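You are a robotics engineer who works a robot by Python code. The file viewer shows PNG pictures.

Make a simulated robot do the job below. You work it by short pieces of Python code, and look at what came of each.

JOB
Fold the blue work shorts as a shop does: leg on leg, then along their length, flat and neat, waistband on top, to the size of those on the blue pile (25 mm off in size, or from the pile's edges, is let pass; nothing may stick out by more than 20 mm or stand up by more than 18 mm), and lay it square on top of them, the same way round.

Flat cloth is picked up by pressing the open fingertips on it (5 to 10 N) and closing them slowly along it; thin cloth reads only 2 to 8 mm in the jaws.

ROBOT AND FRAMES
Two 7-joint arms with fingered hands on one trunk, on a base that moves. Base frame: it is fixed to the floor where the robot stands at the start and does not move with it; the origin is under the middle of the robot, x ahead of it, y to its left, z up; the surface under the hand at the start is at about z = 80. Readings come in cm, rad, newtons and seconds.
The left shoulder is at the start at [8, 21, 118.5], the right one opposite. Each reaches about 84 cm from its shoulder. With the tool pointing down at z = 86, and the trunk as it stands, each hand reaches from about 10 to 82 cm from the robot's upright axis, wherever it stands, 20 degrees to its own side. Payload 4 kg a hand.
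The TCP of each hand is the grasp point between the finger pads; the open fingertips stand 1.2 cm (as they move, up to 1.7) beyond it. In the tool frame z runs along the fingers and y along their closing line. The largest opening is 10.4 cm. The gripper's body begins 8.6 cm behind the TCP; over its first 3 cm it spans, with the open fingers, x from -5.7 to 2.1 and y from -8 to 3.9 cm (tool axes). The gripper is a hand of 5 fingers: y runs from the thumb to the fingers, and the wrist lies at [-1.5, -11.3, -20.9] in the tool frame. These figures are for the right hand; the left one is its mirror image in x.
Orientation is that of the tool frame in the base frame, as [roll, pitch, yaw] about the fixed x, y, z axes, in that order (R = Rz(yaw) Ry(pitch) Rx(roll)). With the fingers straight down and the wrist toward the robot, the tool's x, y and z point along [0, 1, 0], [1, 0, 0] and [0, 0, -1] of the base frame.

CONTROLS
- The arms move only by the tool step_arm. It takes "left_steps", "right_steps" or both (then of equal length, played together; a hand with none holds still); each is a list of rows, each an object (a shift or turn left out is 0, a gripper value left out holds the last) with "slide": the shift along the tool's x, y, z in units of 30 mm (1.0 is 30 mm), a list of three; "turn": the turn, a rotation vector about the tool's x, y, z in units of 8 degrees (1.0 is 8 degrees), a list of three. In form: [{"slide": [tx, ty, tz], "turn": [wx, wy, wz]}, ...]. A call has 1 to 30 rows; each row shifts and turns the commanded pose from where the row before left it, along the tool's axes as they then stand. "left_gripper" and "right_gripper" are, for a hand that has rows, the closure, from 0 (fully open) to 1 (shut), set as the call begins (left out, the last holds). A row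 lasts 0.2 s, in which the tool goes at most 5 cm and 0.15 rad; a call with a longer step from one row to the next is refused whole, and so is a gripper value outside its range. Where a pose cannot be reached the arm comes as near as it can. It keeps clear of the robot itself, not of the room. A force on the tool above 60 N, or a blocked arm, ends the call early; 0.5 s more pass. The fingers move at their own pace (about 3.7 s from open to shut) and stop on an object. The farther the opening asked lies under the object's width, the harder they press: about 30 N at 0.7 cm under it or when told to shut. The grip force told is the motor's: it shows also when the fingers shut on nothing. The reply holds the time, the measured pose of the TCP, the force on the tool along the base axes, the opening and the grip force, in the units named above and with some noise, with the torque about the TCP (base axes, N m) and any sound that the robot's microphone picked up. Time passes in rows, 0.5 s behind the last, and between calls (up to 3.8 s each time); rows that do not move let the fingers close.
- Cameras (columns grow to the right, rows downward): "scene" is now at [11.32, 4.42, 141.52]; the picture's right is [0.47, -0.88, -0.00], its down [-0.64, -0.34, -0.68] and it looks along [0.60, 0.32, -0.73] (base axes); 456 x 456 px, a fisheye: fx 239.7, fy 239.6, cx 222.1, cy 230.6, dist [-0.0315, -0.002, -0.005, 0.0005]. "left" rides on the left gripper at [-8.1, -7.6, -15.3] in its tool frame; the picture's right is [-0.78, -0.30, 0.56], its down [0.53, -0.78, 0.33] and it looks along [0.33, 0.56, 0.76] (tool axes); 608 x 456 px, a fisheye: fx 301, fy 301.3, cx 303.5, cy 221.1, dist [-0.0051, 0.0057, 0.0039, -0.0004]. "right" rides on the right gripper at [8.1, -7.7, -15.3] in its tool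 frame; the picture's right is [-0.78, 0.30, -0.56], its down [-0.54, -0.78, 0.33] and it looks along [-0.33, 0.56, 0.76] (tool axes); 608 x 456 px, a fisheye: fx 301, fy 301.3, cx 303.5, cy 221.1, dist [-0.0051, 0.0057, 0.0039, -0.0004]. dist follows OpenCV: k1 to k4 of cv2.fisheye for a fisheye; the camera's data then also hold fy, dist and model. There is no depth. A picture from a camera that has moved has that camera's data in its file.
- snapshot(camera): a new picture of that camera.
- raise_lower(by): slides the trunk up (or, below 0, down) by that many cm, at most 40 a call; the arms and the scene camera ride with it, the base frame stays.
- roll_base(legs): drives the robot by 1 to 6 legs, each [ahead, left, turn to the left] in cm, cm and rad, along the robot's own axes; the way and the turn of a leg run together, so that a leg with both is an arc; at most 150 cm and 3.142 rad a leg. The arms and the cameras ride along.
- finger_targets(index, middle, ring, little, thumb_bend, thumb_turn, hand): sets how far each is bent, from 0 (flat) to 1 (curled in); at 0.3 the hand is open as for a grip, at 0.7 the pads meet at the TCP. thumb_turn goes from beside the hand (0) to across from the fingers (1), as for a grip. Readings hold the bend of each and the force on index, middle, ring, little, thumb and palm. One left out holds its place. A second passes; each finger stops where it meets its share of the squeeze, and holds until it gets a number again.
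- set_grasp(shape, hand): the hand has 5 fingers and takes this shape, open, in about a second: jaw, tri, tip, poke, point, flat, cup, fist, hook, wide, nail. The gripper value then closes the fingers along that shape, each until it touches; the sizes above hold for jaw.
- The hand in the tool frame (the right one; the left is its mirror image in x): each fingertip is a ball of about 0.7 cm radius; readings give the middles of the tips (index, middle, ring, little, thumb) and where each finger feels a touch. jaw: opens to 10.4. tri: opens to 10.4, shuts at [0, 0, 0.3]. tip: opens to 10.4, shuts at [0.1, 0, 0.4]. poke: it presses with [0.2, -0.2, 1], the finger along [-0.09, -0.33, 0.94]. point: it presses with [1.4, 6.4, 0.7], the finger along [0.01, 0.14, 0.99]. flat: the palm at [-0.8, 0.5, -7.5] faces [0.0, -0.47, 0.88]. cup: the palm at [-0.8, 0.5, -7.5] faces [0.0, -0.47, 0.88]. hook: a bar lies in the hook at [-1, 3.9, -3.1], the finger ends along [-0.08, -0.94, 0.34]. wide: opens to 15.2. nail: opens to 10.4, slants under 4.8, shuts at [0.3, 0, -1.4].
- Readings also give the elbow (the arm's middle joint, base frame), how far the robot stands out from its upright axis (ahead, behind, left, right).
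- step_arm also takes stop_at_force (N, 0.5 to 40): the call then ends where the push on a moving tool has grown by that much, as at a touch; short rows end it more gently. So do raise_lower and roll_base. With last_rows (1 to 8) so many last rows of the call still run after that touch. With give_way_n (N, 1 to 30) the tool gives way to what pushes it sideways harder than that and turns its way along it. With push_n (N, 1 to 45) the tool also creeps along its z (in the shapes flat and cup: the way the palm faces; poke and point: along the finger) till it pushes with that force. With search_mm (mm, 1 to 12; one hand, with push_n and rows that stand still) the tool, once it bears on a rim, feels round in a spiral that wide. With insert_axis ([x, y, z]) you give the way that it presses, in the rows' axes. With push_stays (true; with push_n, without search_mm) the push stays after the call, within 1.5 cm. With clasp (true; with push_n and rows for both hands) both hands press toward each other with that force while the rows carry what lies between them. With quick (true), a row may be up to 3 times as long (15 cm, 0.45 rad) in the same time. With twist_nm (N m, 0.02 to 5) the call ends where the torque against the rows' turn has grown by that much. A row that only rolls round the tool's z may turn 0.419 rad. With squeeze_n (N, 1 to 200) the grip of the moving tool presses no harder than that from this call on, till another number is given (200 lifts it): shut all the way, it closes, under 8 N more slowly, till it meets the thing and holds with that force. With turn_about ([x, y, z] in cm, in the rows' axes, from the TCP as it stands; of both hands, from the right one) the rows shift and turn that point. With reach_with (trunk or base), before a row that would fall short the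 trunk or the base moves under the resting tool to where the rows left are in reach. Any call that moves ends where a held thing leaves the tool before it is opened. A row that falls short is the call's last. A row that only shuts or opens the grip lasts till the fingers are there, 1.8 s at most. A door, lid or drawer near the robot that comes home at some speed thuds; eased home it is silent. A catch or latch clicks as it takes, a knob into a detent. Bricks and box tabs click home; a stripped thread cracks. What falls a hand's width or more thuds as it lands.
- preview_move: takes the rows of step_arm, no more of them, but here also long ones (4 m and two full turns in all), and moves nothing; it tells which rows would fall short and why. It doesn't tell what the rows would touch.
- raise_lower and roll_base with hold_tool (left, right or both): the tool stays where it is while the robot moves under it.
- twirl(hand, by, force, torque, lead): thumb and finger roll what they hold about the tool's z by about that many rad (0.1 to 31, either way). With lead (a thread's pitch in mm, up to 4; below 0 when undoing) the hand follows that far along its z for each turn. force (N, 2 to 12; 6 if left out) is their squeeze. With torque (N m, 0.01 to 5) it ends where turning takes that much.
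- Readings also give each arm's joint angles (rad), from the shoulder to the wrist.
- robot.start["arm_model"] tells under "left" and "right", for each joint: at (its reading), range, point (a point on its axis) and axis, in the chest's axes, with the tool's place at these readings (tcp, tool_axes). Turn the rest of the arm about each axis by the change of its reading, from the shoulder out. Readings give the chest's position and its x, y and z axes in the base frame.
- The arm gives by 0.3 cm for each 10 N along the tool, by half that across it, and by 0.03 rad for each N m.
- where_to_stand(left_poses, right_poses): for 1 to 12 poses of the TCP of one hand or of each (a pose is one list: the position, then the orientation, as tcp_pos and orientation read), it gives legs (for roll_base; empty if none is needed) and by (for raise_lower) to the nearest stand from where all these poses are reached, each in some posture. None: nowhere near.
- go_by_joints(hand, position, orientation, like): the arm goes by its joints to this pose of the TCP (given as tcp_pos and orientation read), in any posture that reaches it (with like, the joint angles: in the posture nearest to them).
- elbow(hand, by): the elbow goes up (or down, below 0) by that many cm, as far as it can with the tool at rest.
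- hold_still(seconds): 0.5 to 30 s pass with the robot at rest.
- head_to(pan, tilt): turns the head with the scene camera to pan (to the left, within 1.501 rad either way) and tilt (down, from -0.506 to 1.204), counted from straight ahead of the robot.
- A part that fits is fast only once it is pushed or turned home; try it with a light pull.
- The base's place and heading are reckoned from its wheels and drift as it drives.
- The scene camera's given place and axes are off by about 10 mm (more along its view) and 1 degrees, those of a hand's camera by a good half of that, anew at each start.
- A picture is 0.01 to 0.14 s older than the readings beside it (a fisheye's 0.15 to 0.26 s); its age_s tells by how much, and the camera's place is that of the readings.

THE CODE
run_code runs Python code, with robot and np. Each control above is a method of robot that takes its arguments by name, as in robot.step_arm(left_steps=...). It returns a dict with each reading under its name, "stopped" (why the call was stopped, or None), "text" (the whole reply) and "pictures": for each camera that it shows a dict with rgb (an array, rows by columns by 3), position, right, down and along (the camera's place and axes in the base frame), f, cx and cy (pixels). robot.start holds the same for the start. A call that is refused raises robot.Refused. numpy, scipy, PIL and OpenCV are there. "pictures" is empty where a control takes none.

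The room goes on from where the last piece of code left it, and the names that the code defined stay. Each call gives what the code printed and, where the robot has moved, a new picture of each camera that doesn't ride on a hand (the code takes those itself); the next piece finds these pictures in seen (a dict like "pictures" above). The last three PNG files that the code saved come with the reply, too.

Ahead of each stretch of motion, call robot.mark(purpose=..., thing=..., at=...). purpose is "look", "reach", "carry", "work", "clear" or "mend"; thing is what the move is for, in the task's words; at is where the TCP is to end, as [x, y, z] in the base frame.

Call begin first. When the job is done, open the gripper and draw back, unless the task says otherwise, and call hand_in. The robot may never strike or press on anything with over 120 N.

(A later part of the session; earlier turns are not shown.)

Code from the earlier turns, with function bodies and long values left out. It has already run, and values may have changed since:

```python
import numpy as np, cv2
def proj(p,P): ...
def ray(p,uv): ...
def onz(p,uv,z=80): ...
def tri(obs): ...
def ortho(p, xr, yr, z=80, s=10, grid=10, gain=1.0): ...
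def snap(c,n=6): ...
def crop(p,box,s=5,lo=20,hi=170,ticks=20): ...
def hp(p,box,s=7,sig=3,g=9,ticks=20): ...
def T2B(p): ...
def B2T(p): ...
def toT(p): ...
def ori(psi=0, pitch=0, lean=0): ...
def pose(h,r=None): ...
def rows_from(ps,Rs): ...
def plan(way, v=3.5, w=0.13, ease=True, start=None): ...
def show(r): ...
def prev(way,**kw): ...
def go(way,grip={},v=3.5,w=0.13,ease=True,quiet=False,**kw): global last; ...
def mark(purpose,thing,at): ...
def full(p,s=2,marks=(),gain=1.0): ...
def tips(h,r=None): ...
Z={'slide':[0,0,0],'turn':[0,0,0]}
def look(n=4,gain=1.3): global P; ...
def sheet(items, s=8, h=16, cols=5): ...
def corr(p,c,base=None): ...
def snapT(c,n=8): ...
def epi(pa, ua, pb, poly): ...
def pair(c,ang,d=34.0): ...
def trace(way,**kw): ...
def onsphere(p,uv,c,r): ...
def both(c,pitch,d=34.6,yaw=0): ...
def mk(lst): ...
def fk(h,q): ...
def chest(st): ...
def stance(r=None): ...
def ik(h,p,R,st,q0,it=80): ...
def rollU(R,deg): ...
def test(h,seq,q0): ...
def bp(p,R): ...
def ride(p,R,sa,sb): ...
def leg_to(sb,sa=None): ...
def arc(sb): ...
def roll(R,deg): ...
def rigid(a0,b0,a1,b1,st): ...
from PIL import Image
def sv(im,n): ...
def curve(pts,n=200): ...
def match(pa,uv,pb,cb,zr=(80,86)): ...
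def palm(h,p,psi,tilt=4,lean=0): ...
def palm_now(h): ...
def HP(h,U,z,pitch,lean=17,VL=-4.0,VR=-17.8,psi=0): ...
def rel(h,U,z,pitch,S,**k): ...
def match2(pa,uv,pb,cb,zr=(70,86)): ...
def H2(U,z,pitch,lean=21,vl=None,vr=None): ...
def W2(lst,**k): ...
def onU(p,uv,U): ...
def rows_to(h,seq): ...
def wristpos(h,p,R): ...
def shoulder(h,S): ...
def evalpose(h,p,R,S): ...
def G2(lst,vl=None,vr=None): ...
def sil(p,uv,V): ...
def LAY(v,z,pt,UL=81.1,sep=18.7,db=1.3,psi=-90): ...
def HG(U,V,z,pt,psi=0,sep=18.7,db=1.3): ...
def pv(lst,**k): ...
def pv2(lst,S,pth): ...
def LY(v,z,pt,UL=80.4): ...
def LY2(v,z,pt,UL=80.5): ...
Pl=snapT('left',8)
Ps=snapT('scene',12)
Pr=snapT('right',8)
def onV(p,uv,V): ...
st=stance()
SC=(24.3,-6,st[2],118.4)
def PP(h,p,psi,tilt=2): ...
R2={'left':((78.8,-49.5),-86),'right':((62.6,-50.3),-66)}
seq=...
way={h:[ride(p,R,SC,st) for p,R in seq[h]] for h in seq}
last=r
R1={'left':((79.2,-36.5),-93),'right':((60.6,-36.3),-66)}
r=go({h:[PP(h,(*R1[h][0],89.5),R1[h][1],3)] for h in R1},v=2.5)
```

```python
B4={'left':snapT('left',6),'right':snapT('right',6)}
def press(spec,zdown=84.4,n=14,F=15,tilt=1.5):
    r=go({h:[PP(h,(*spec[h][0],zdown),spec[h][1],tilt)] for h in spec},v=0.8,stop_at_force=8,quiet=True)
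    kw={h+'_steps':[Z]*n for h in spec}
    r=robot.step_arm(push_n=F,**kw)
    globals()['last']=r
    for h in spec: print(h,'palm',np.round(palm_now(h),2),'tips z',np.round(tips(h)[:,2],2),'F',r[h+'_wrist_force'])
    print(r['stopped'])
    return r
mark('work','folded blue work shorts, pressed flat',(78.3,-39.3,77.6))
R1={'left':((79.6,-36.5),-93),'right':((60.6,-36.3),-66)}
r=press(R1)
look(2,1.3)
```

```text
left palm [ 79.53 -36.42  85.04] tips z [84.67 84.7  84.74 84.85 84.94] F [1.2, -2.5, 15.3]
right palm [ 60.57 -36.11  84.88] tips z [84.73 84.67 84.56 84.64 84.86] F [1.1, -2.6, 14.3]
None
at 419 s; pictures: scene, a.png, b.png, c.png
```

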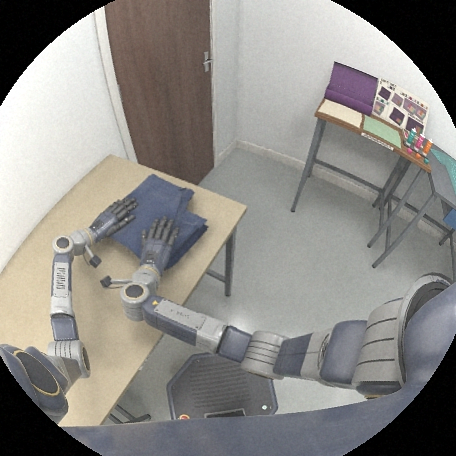

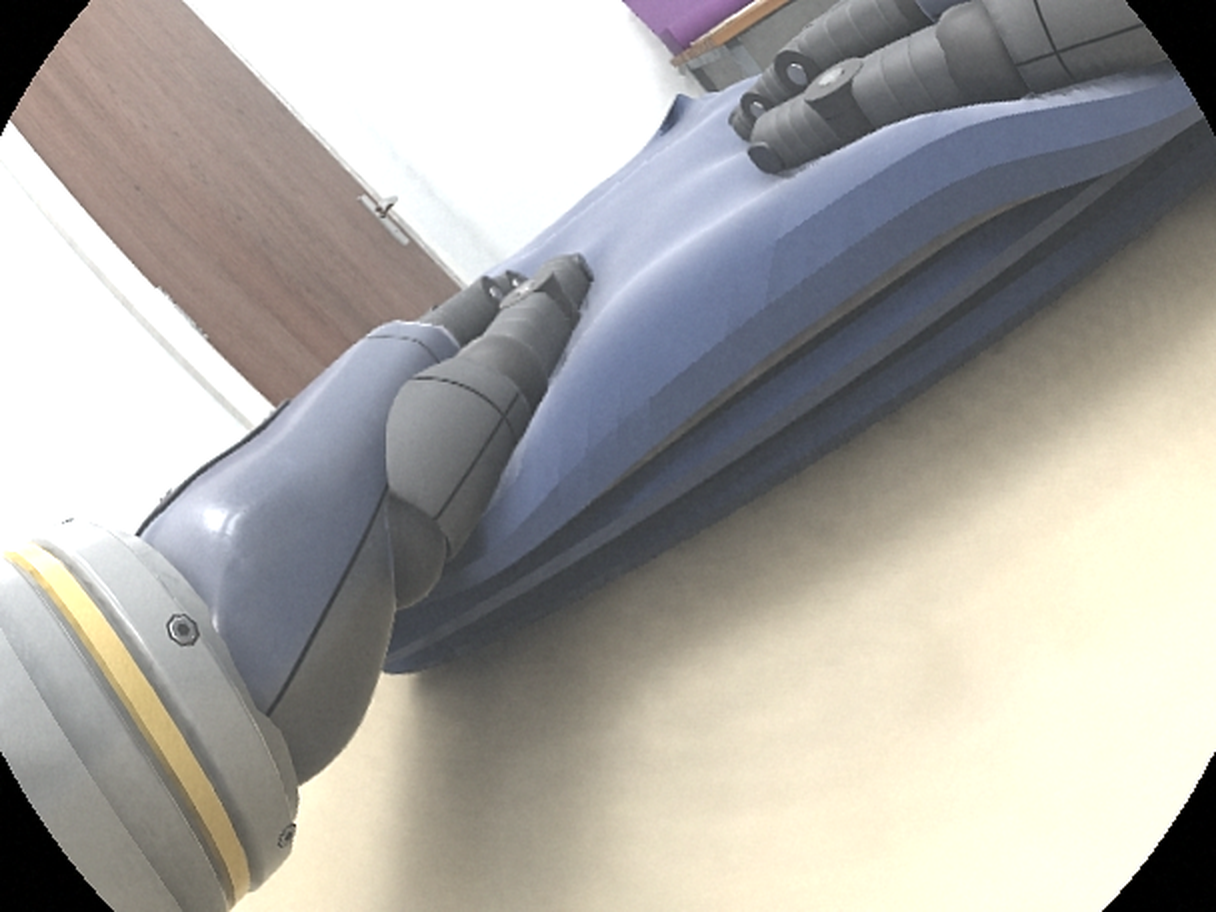

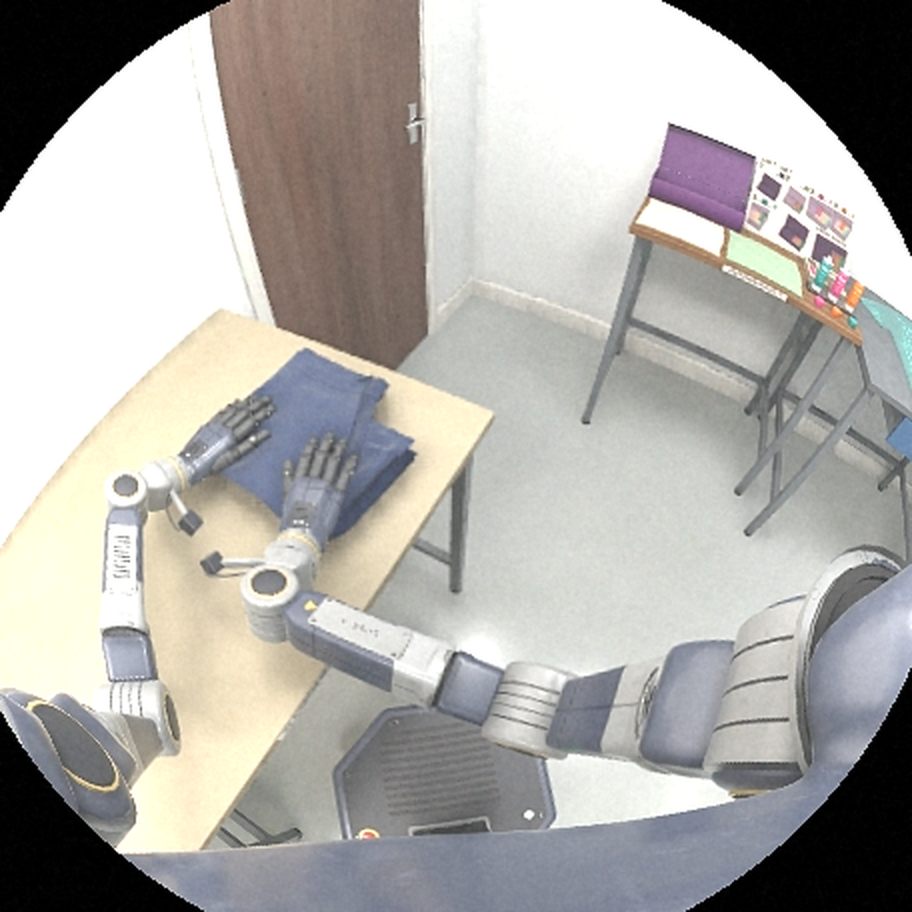

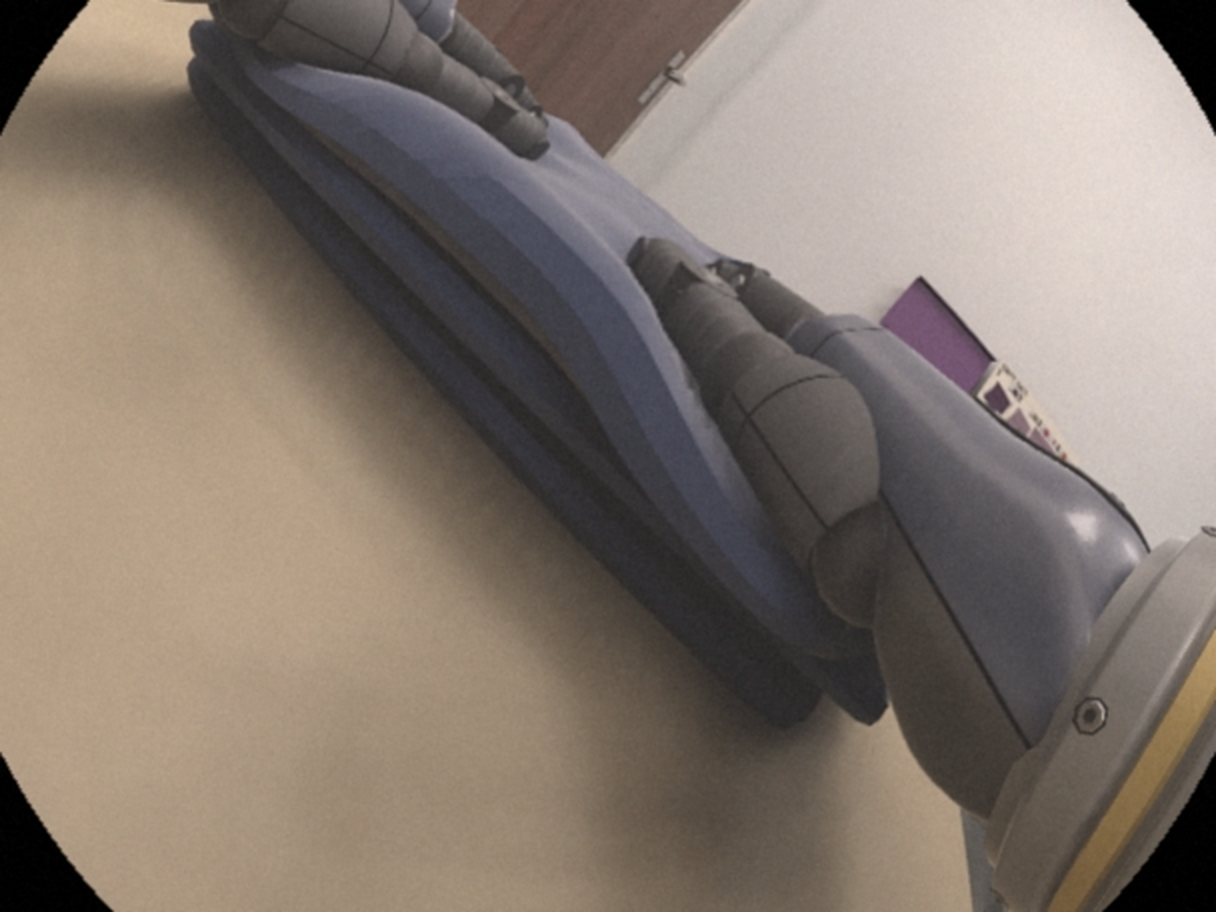

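```python
mark('reach','folded blue work shorts, to press them flat',(78,-52,77.6))
r=go({h:[PP(h,(*R1[h][0],89.5),R1[h][1],3)] for h in R1},v=1.5)
A4={'left':snapT('left',6),'right':snapT('right',6)}
def side(a,b):
    im=Image.new('RGB',(a.width+b.width,max(a.height,b.height))); im.paste(a,(0,0)); im.paste(b,(a.width,0)); return im
def stack(a,b):
    im=Image.new('RGB',(max(a.width,b.width),a.height+b.height)); im.paste(a,(0,0)); im.paste(b,(0,a.height)); return im
sv(side(crop(B4['right'],(60,10,430,410),s=2,lo=15,hi=120),crop(A4['right'],(60,10,430,410),s=2,lo=15,hi=120)),'a.png')
sv(side(crop(B4['left'],(190,30,608,380),s=2,lo=15,hi=150),crop(A4['left'],(190,30,608,380),s=2,lo=15,hi=150)),'b.png')
print(B4['right']['position'],A4['right']['position'],B4['left']['position'],A4['left']['position'])
```

```text
left T [ 78.62 -39.17  81.44] y [-0.05 -0.91  0.41] z [-0.02 -0.41 -0.91] F [-1.2  0.6 -1.3] w 0.0 gf 0.2 ff [0.0, 0.0, 0.0, 0.1, 0.1, 0.1] elb [60.  1. 92.]
right T [ 62.35 -38.61  81.54] y [ 0.38 -0.83  0.41] z [ 0.15 -0.38 -0.91] F [ 0.9 -0.   0.9] w 9.59 gf 0.0 ff [0.0, 0.1, 0.0, 0.0, 0.0, 0.1] elb [ 24. -25.  91.]
t 420.5 stopped None chest [ 24.3  -6.1 118.4]
["left joints allow a turn about the tool's z of: [2.094, -4.014]", "right joints allow a turn about the tool's z of: [1.745, -4.014]", 'stops so far: 1, the hardest at 77 N']
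[ 64.5513778  -23.38091463  92.94480745] [ 64.62789203 -23.57406873  92.04950412] [ 70.80417733 -25.0909772   93.39101556] [ 71.09936939 -25.250299    92.6480967 ]
at 421 s; pictures: scene, a.png, b.png
```

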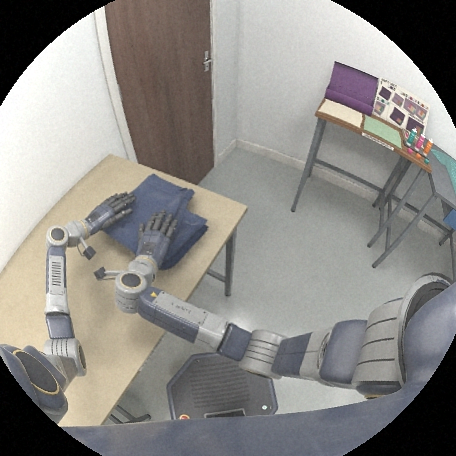

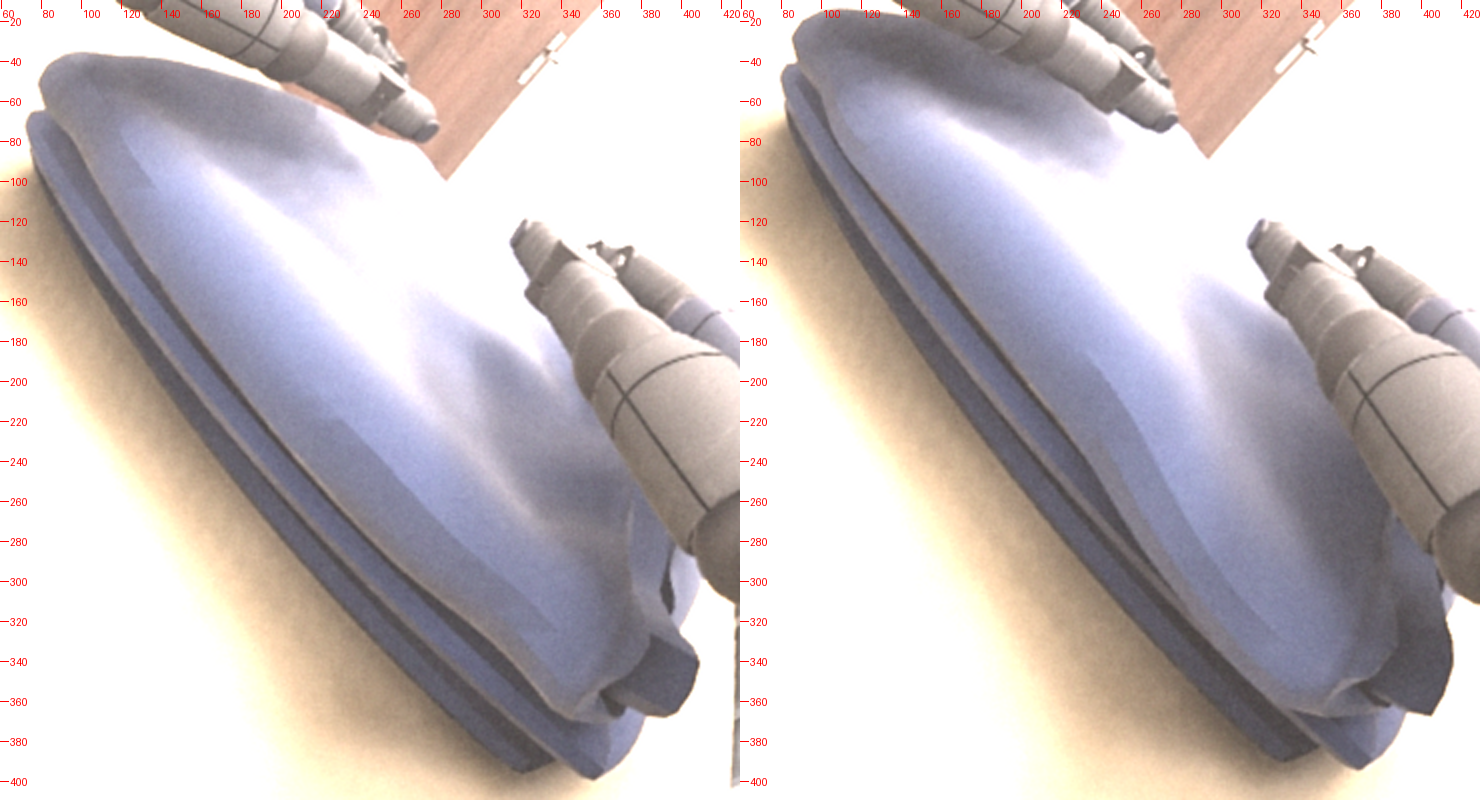

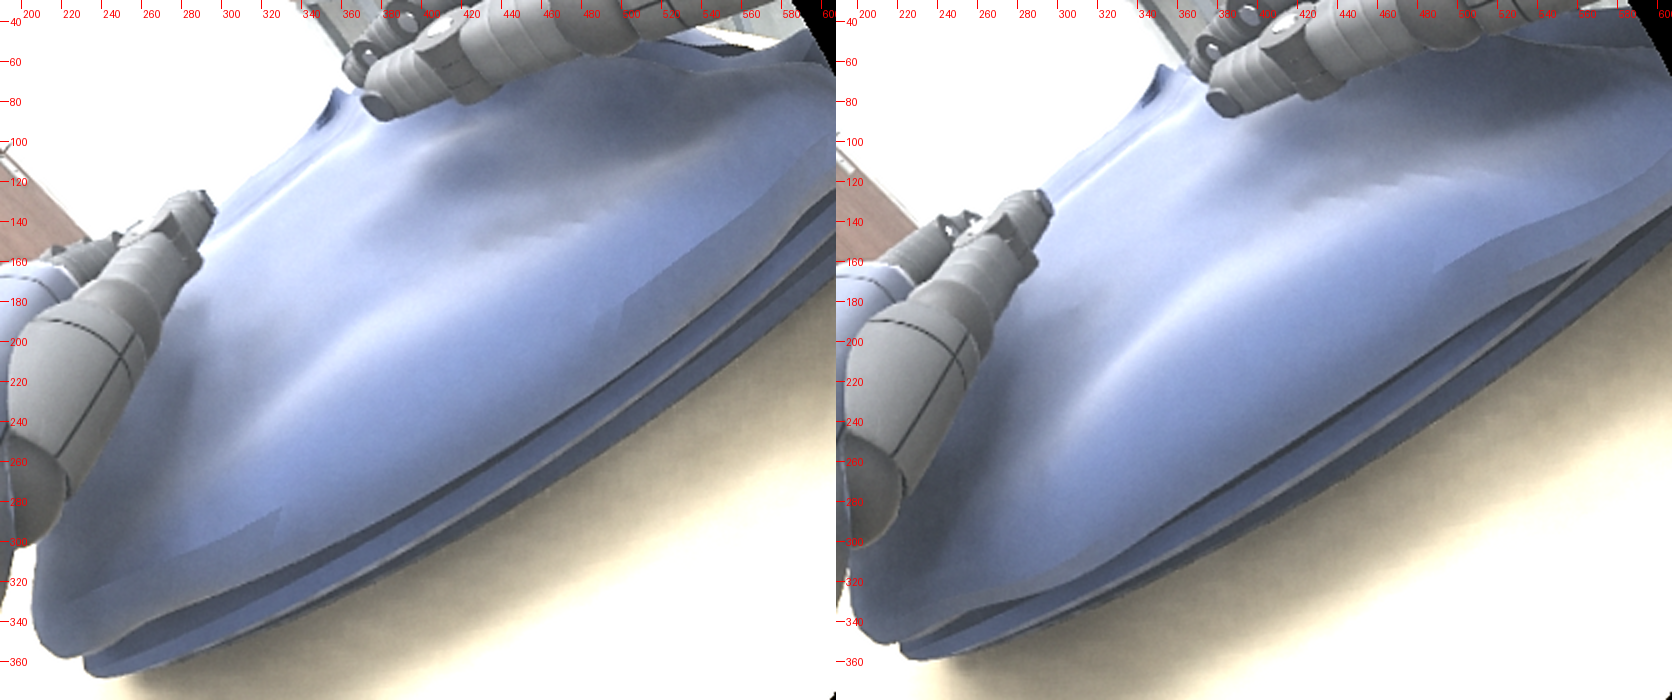

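```python
def topsil(p,cols,r0,r1):
    im=p['rgb'].astype(float); b=im[...,2]-im[...,0]
    out=[]
    for c in cols:
        col=b[r0:r1,c]; idx=np.where(col>4)[0]
        if len(idx): out.append((c,r0+idx[0]))
    return out
for nm,D in (('before',B4),('after',A4)):
    p=D['right']
    s=topsil(p,[90,95,100,110,120,130],8,80)
    print(nm,[(uv,np.round(onU(p,uv,82.5),1).tolist()) for uv in s])
sv(stack(crop(B4['right'],(60,0,300,110),s=5,lo=15,hi=160),crop(A4['right'],(60,0,300,110),s=5,lo=15,hi=160)),'a.png')
```

```text
before [((100, np.int64(51)), [82.5, -35.1, 85.0]), ((110, np.int64(56)), [82.5, -36.1, 84.7]), ((120, np.int64(62)), [82.5, -37.2, 84.3]), ((130, np.int64(67)), [82.5, -38.4, 83.9])]
after [((90, np.int64(58)), [82.5, -34.8, 83.0]), ((95, np.int64(66)), [82.5, -35.5, 82.4]), ((100, np.int64(72)), [82.5, -36.1, 81.9]), ((110, np.int64(38)), [82.5, -35.7, 84.6]), ((120, np.int64(43)), [82.5, -36.7, 84.4]), ((130, np.int64(48)), [82.5, -37.8, 84.1])]
at 421 s; pictures: a.png
```

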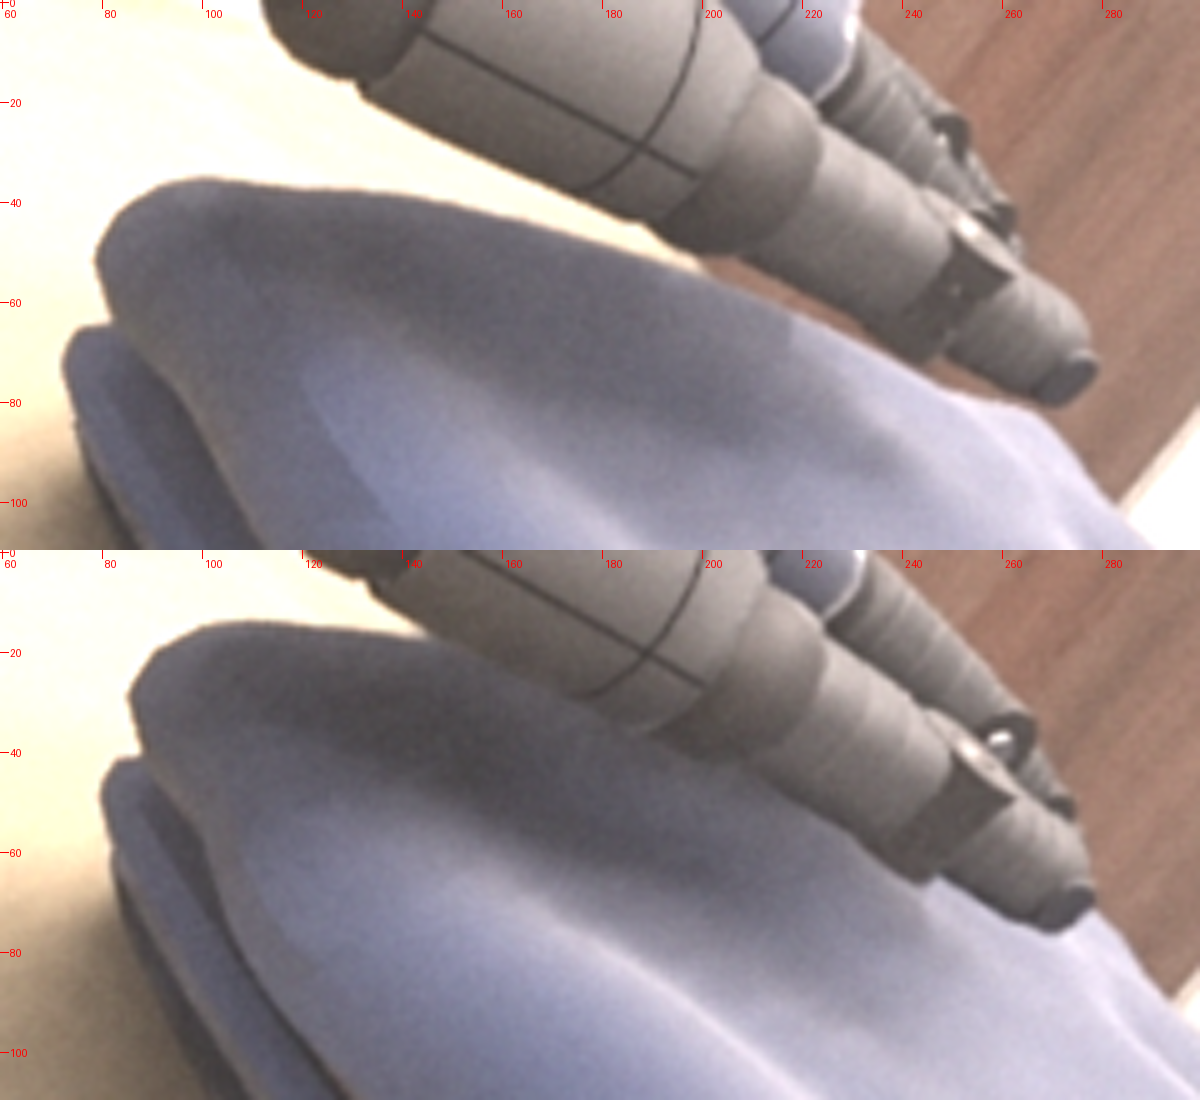

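```python
for uv in [(100,35),(120,37),(140,38.5),(170,45),(200,53.5),(230,68),(252,78)]: print('before',np.round(onU(B4['right'],uv,82.5),2))
for uv in [(108,14),(125,15),(142,16.5)]: print('after',np.round(onU(A4['right'],uv,82.5),2))
print('pile corner',np.round(onU(B4['right'],(76,65),83.5),2),np.round(onU(A4['right'],(84,41),83.5),2))
```

```text
before [ 82.5  -34.56  86.16]
before [ 82.5  -36.23  86.23]
before [ 82.5  -38.    86.37]
before [ 82.5  -41.24  86.33]
before [ 82.5  -45.27  86.18]
before [ 82.5  -51.02  85.4 ]
before [ 82.5  -56.53  84.8 ]
after [ 82.5  -34.65  86.3 ]
after [ 82.5  -35.97  86.47]
after [ 82.5  -37.39  86.63]
pile corner [ 83.5  -34.2   83.34] [ 83.5  -34.33  83.78]
at 421 s; pictures: none, as the robot has not moved
```

```python
mark('reach','curled waistband corner of the blue work shorts',(65,-54,77.6))
R2={'right':((62.6,-50.6),-68)}
way={'right':[PP('right',(*R2['right'][0],90.5),R2['right'][1],5)],'left':[PP('left',(82,-33,97),-93,12)]}
prev(way,v=2.2)
r=go(way,v=2.2)
print(np.round(tips('right'),1))
Pl=snapT('left',8); Ps=snapT('scene',12); Pr=snapT('right',8)
sv(full(Pl,2,gain=1.3),'a.png'); sv(full(Pr,2,gain=1.4),'b.png')
```

```text
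8 rows: every row is in reach
left fingertips at the last pose, as now bent (base frame): [[89.8, -10.1, 94.6], [92.3, -10.1, 93.8], [94.2, -8.9, 94.6], [95.4, -5.9, 95.2], [85.8, -6.9, 95.7]]
right fingertips at the last pose, as now bent (base frame): [[85.6, -29.5, 89.6], [84.9, -31.8, 89.4], [82.6, -32.6, 89.1], [79.3, -32.5, 89.8], [84.7, -24.2, 90.0]]
left T [ 81.18 -34.57  89.64] y [-0.05 -0.96  0.28] z [-0.02 -0.28 -0.96] F [-0.2 -0.7 -0.1] w 0.0 gf 0.0 ff [0.0, 0.0, 0.0, 0.0, 0.0, 0.1] elb [64.  2. 95.]
right T [ 64.3  -52.62  83.45] y [ 0.35 -0.85  0.4 ] z [ 0.15 -0.37 -0.92] F [0.4 0.1 1.7] w 9.59 gf 0.1 ff [0.0, 0.0, 0.0, 0.0, 0.0, 0.1] elb [ 27. -28.  92.]
t 422.6 stopped None chest [ 24.4  -6.1 118.4]
["left joints allow a turn about the tool's z of: [2.269, -2.443]", "right joints allow a turn about the tool's z of: [1.222, -2.793]", 'stops so far: 1, the hardest at 77 N']
[[ 68.3 -59.5  89.6]
 [ 66.8 -61.3  89.4]
 [ 64.4 -61.1  89. ]
 [ 61.4 -59.8  89.7]
 [ 69.4 -54.1  90. ]]
at 423 s; pictures: scene, a.png, b.png
```

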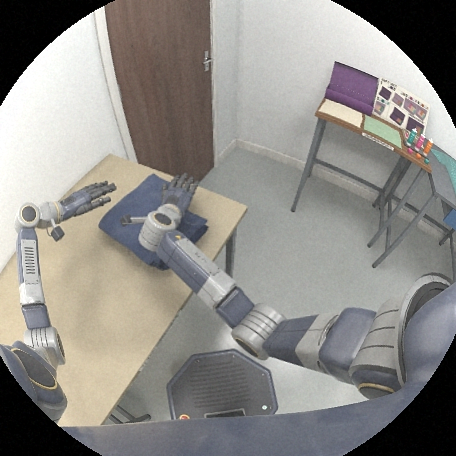

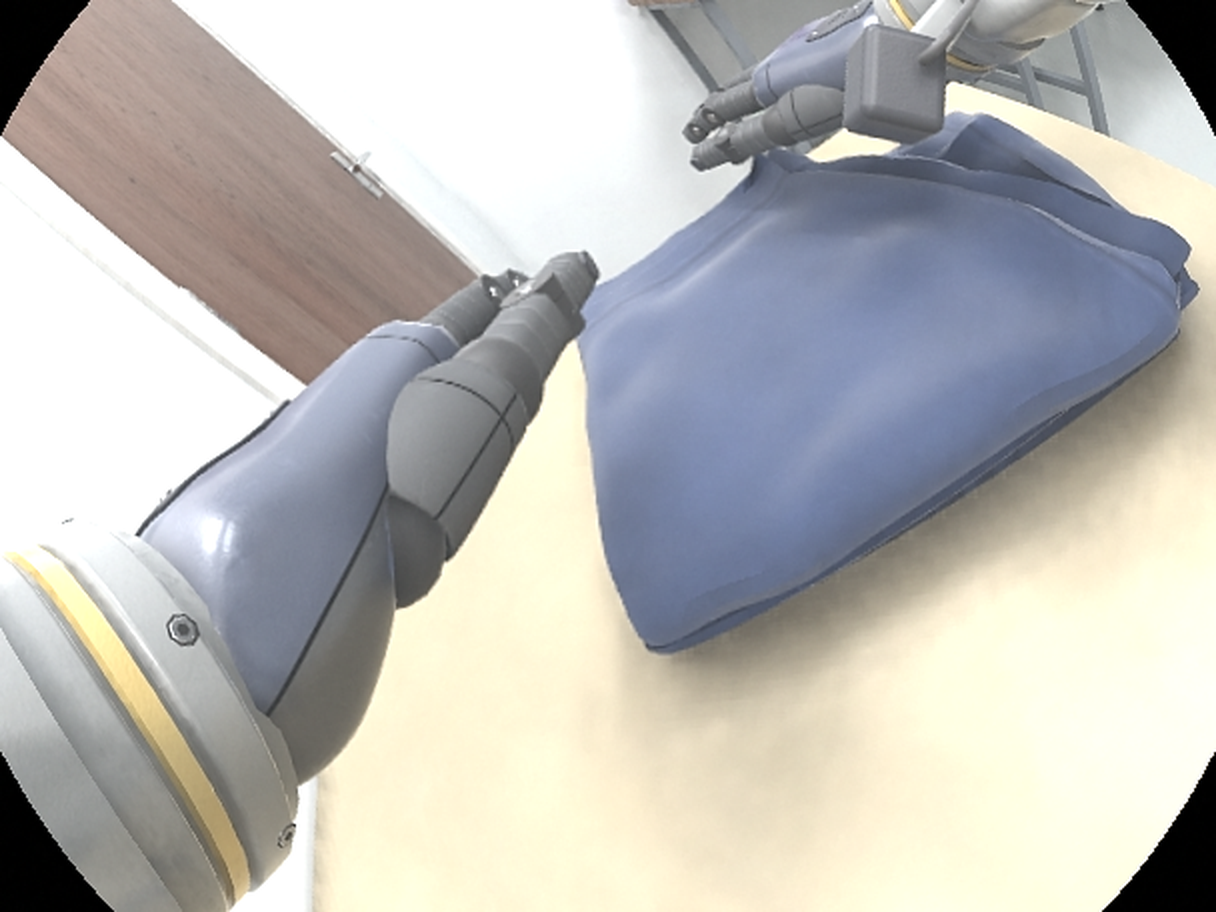

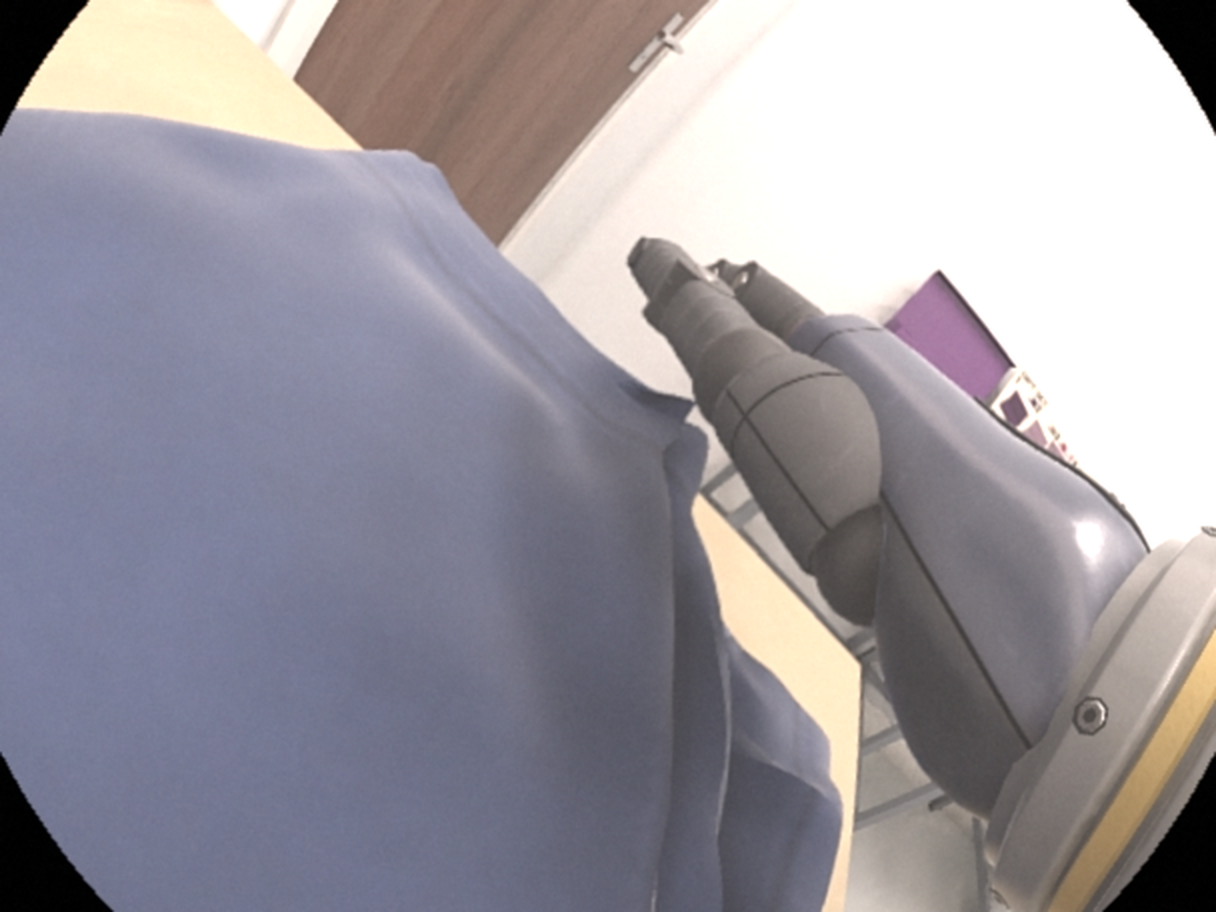

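```python
print('tip',tri([(Pr,(347,201)),(Pl,(377,81))]))
sv(crop(Pr,(280,160,380,260),s=8,lo=30,hi=130),'a.png')
mark('work','curled waistband corner of the blue work shorts',(64.5,-52.8,77.6))
r=go({'right':[PP('right',(62.4,-49.6,87.8),-68,4)]},v=1.5,quiet=True)
r=press({'right':((62.5,-50.5),-68)},zdown=84.9,n=10,F=14,tilt=3)
mark('clear','folded blue work shorts on the pile',(62,-45,88))
r=go({'right':[PP('right',(62.5,-50.4,89),-68,4),PP('right',(60.5,-45,93),-66,8)]},v=1.6)
Pl=snapT('left',8); Ps=snapT('scene',12); Pr=snapT('right',8)
sv(full(Pl,2,gain=1.3),'c.png'); sv(full(Pr,2,gain=1.4),'b.png')
```

```text
tip (array([ 65.83959777, -59.64802887,  86.0165706 ]), [array([-5.5,  0.9]), array([-0.2, -3.2])])
right palm [ 62.59 -50.37  84.93] tips z [84.46 84.28 84.3  84.42 84.68] F [0.6, 1.1, 13.7]
None
left T [ 81.19 -34.55  89.64] y [-0.05 -0.96  0.28] z [-0.02 -0.28 -0.96] F [ 0.8 -1.  -0.3] w 0.0 gf 0.0 ff [0.0, 0.0, 0.0, 0.1, 0.1, 0.0] elb [64.  2. 95.]
right T [ 62.01 -46.65  85.04] y [ 0.38 -0.86  0.34] z [ 0.13 -0.31 -0.94] F [1.  0.1 1.8] w 0.0 gf 0.1 ff [0.0, 0.0, 0.0, 0.0, 0.0, 0.1] elb [ 25. -27.  91.]
t 430.2 stopped None chest [ 24.4  -6.1 118.4]
["right joints allow a turn about the tool's z of: [1.745, -3.316]", 'stops so far: 1, the hardest at 77 N']
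at 430 s; pictures: scene, a.png, c.png, b.png
```

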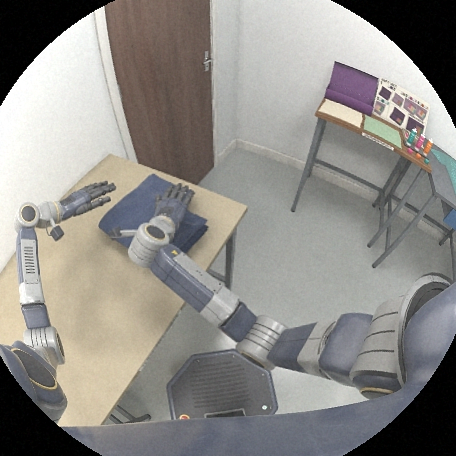

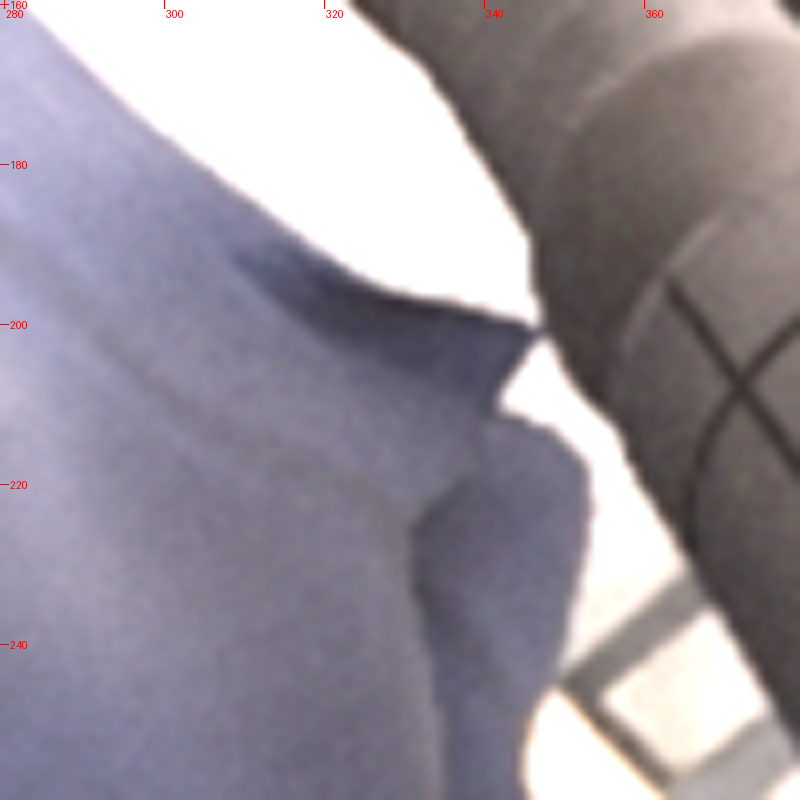

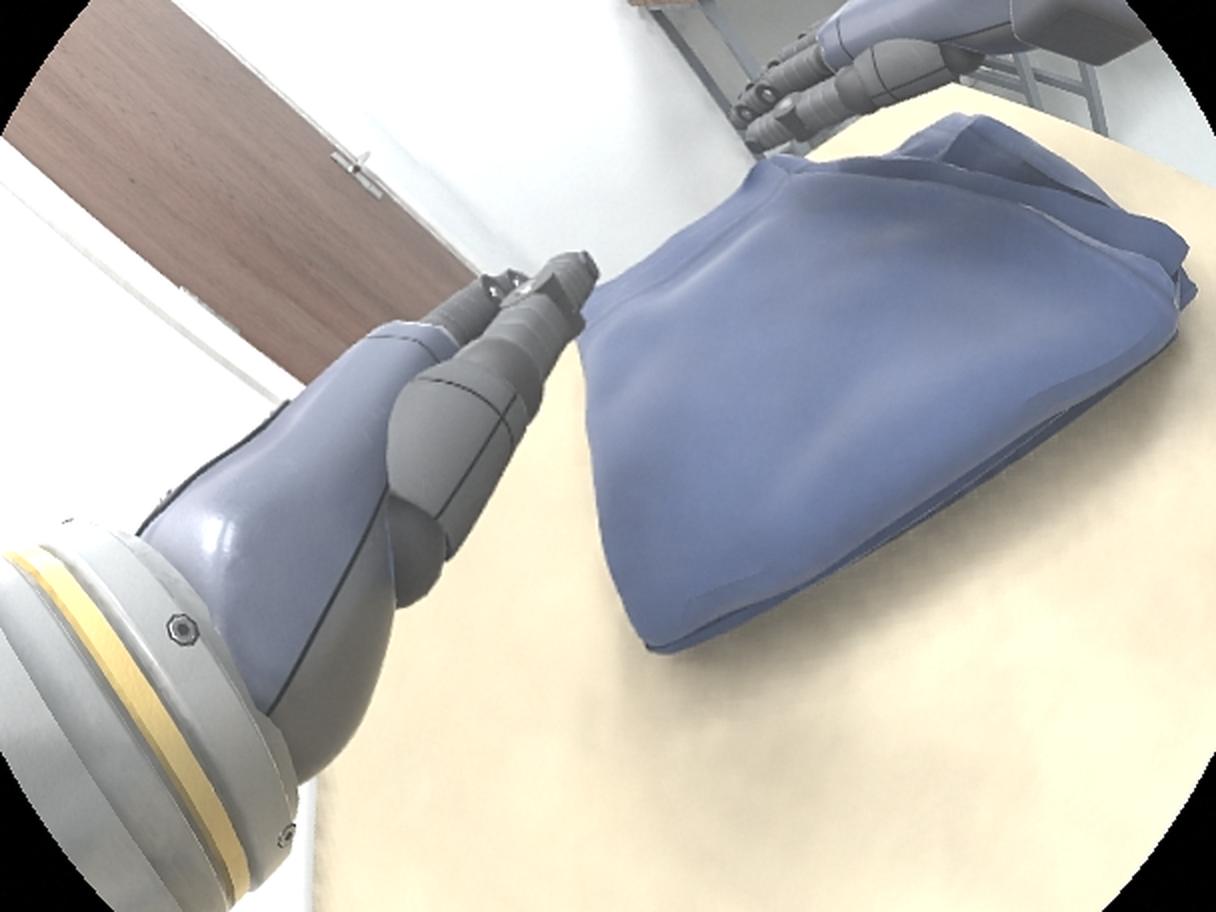

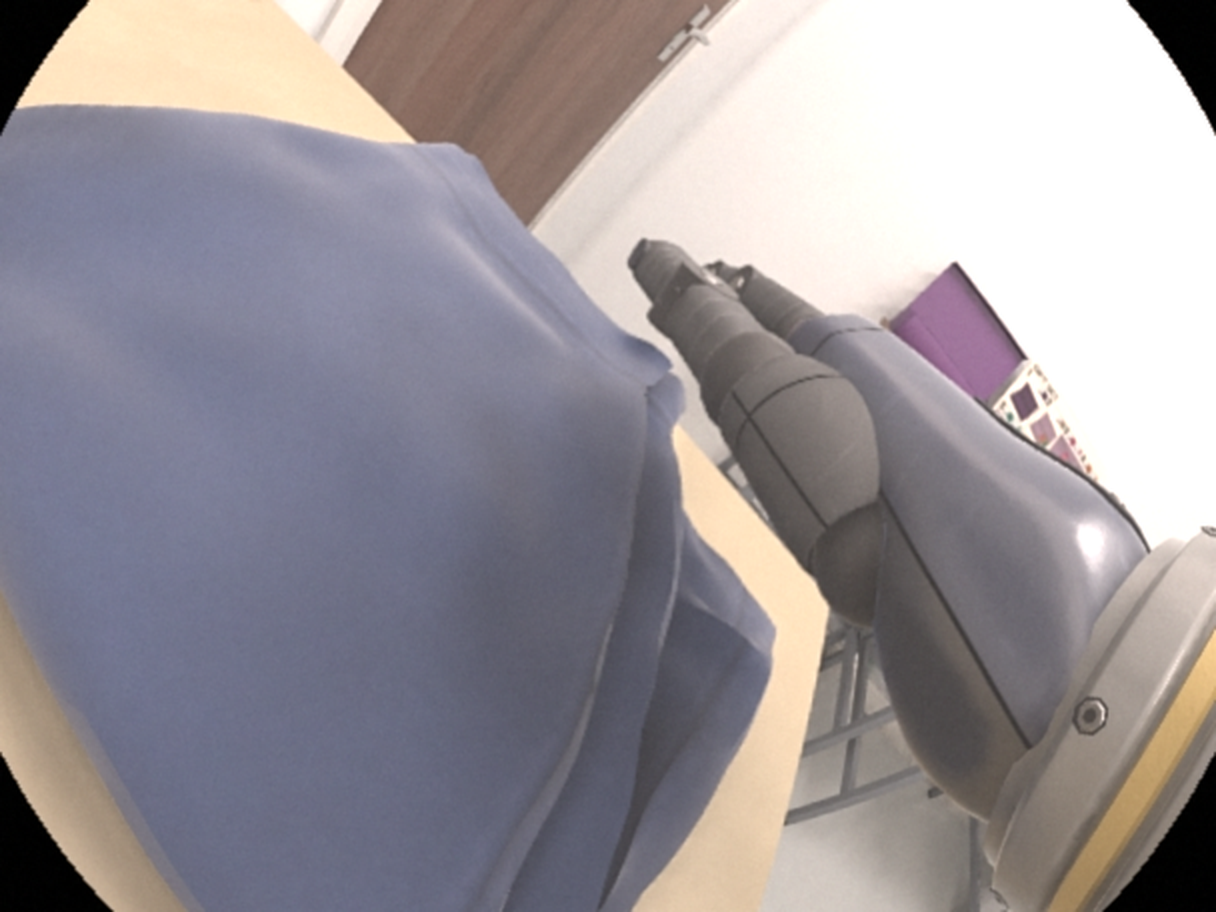

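```python
Pr_prev=Pr
mark('clear','folded blue work shorts on the pile',(44,-44,88))
way={'right':[PP('right',(52,-45,95),-45,10),PP('right',(42,-46,95),-15,10)]}
prev(way,v=2.5)
r=go(way,v=2.5)
Pl=snapT('left',10); Ps=snapT('scene',14); Pr=snapT('right',10)
sv(full(Pr,2,gain=1.4),'a.png')
sv(ortho(Ps,(46,92),(-70,-24),z=84.8,s=20,grid=5,gain=1.6),'b.png')
sv(crop(Pl,(280,40,608,340),s=4,lo=25,hi=170),'c.png')
print(Pl['position'],Pr['position'],Ps['position'])
```

```text
9 rows: every row is in reach
right fingertips at the last pose, as now bent (base frame): [[66.1, -23.7, 93.0], [67.5, -25.9, 92.8], [66.7, -28.2, 93.0], [64.7, -30.7, 93.4], [61.3, -21.3, 93.9]]
left T [ 81.12 -34.58  89.67] y [-0.05 -0.96  0.28] z [-0.02 -0.28 -0.96] F [ 0.2 -1.1 -0.5] w 0.0 gf 0.1 ff [0.1, 0.0, 0.0, 0.0, 0.0, 0.0] elb [64.  2. 95.]
right T [ 44.   -45.72  87.68] y [ 0.92 -0.25  0.31] z [ 0.3  -0.08 -0.95] F [1.3 0.6 0.7] w 0.0 gf 0.0 ff [0.1, 0.1, 0.1, 0.0, 0.0, 0.1] elb [ 10. -23.  88.]
t 432.9 stopped None chest [ 24.3  -6.1 118.4]
["right joints allow a turn about the tool's z of: [1.92, -3.84]", 'stops so far: 1, the hardest at 77 N']
[ 73.53972318 -22.36289126 102.68471817] [ 34.79713737 -34.8984098   99.55580659] [ 30.10857128 -16.57395499 139.64582552]
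at 433 s; pictures: scene, a.png, b.png, c.png
```

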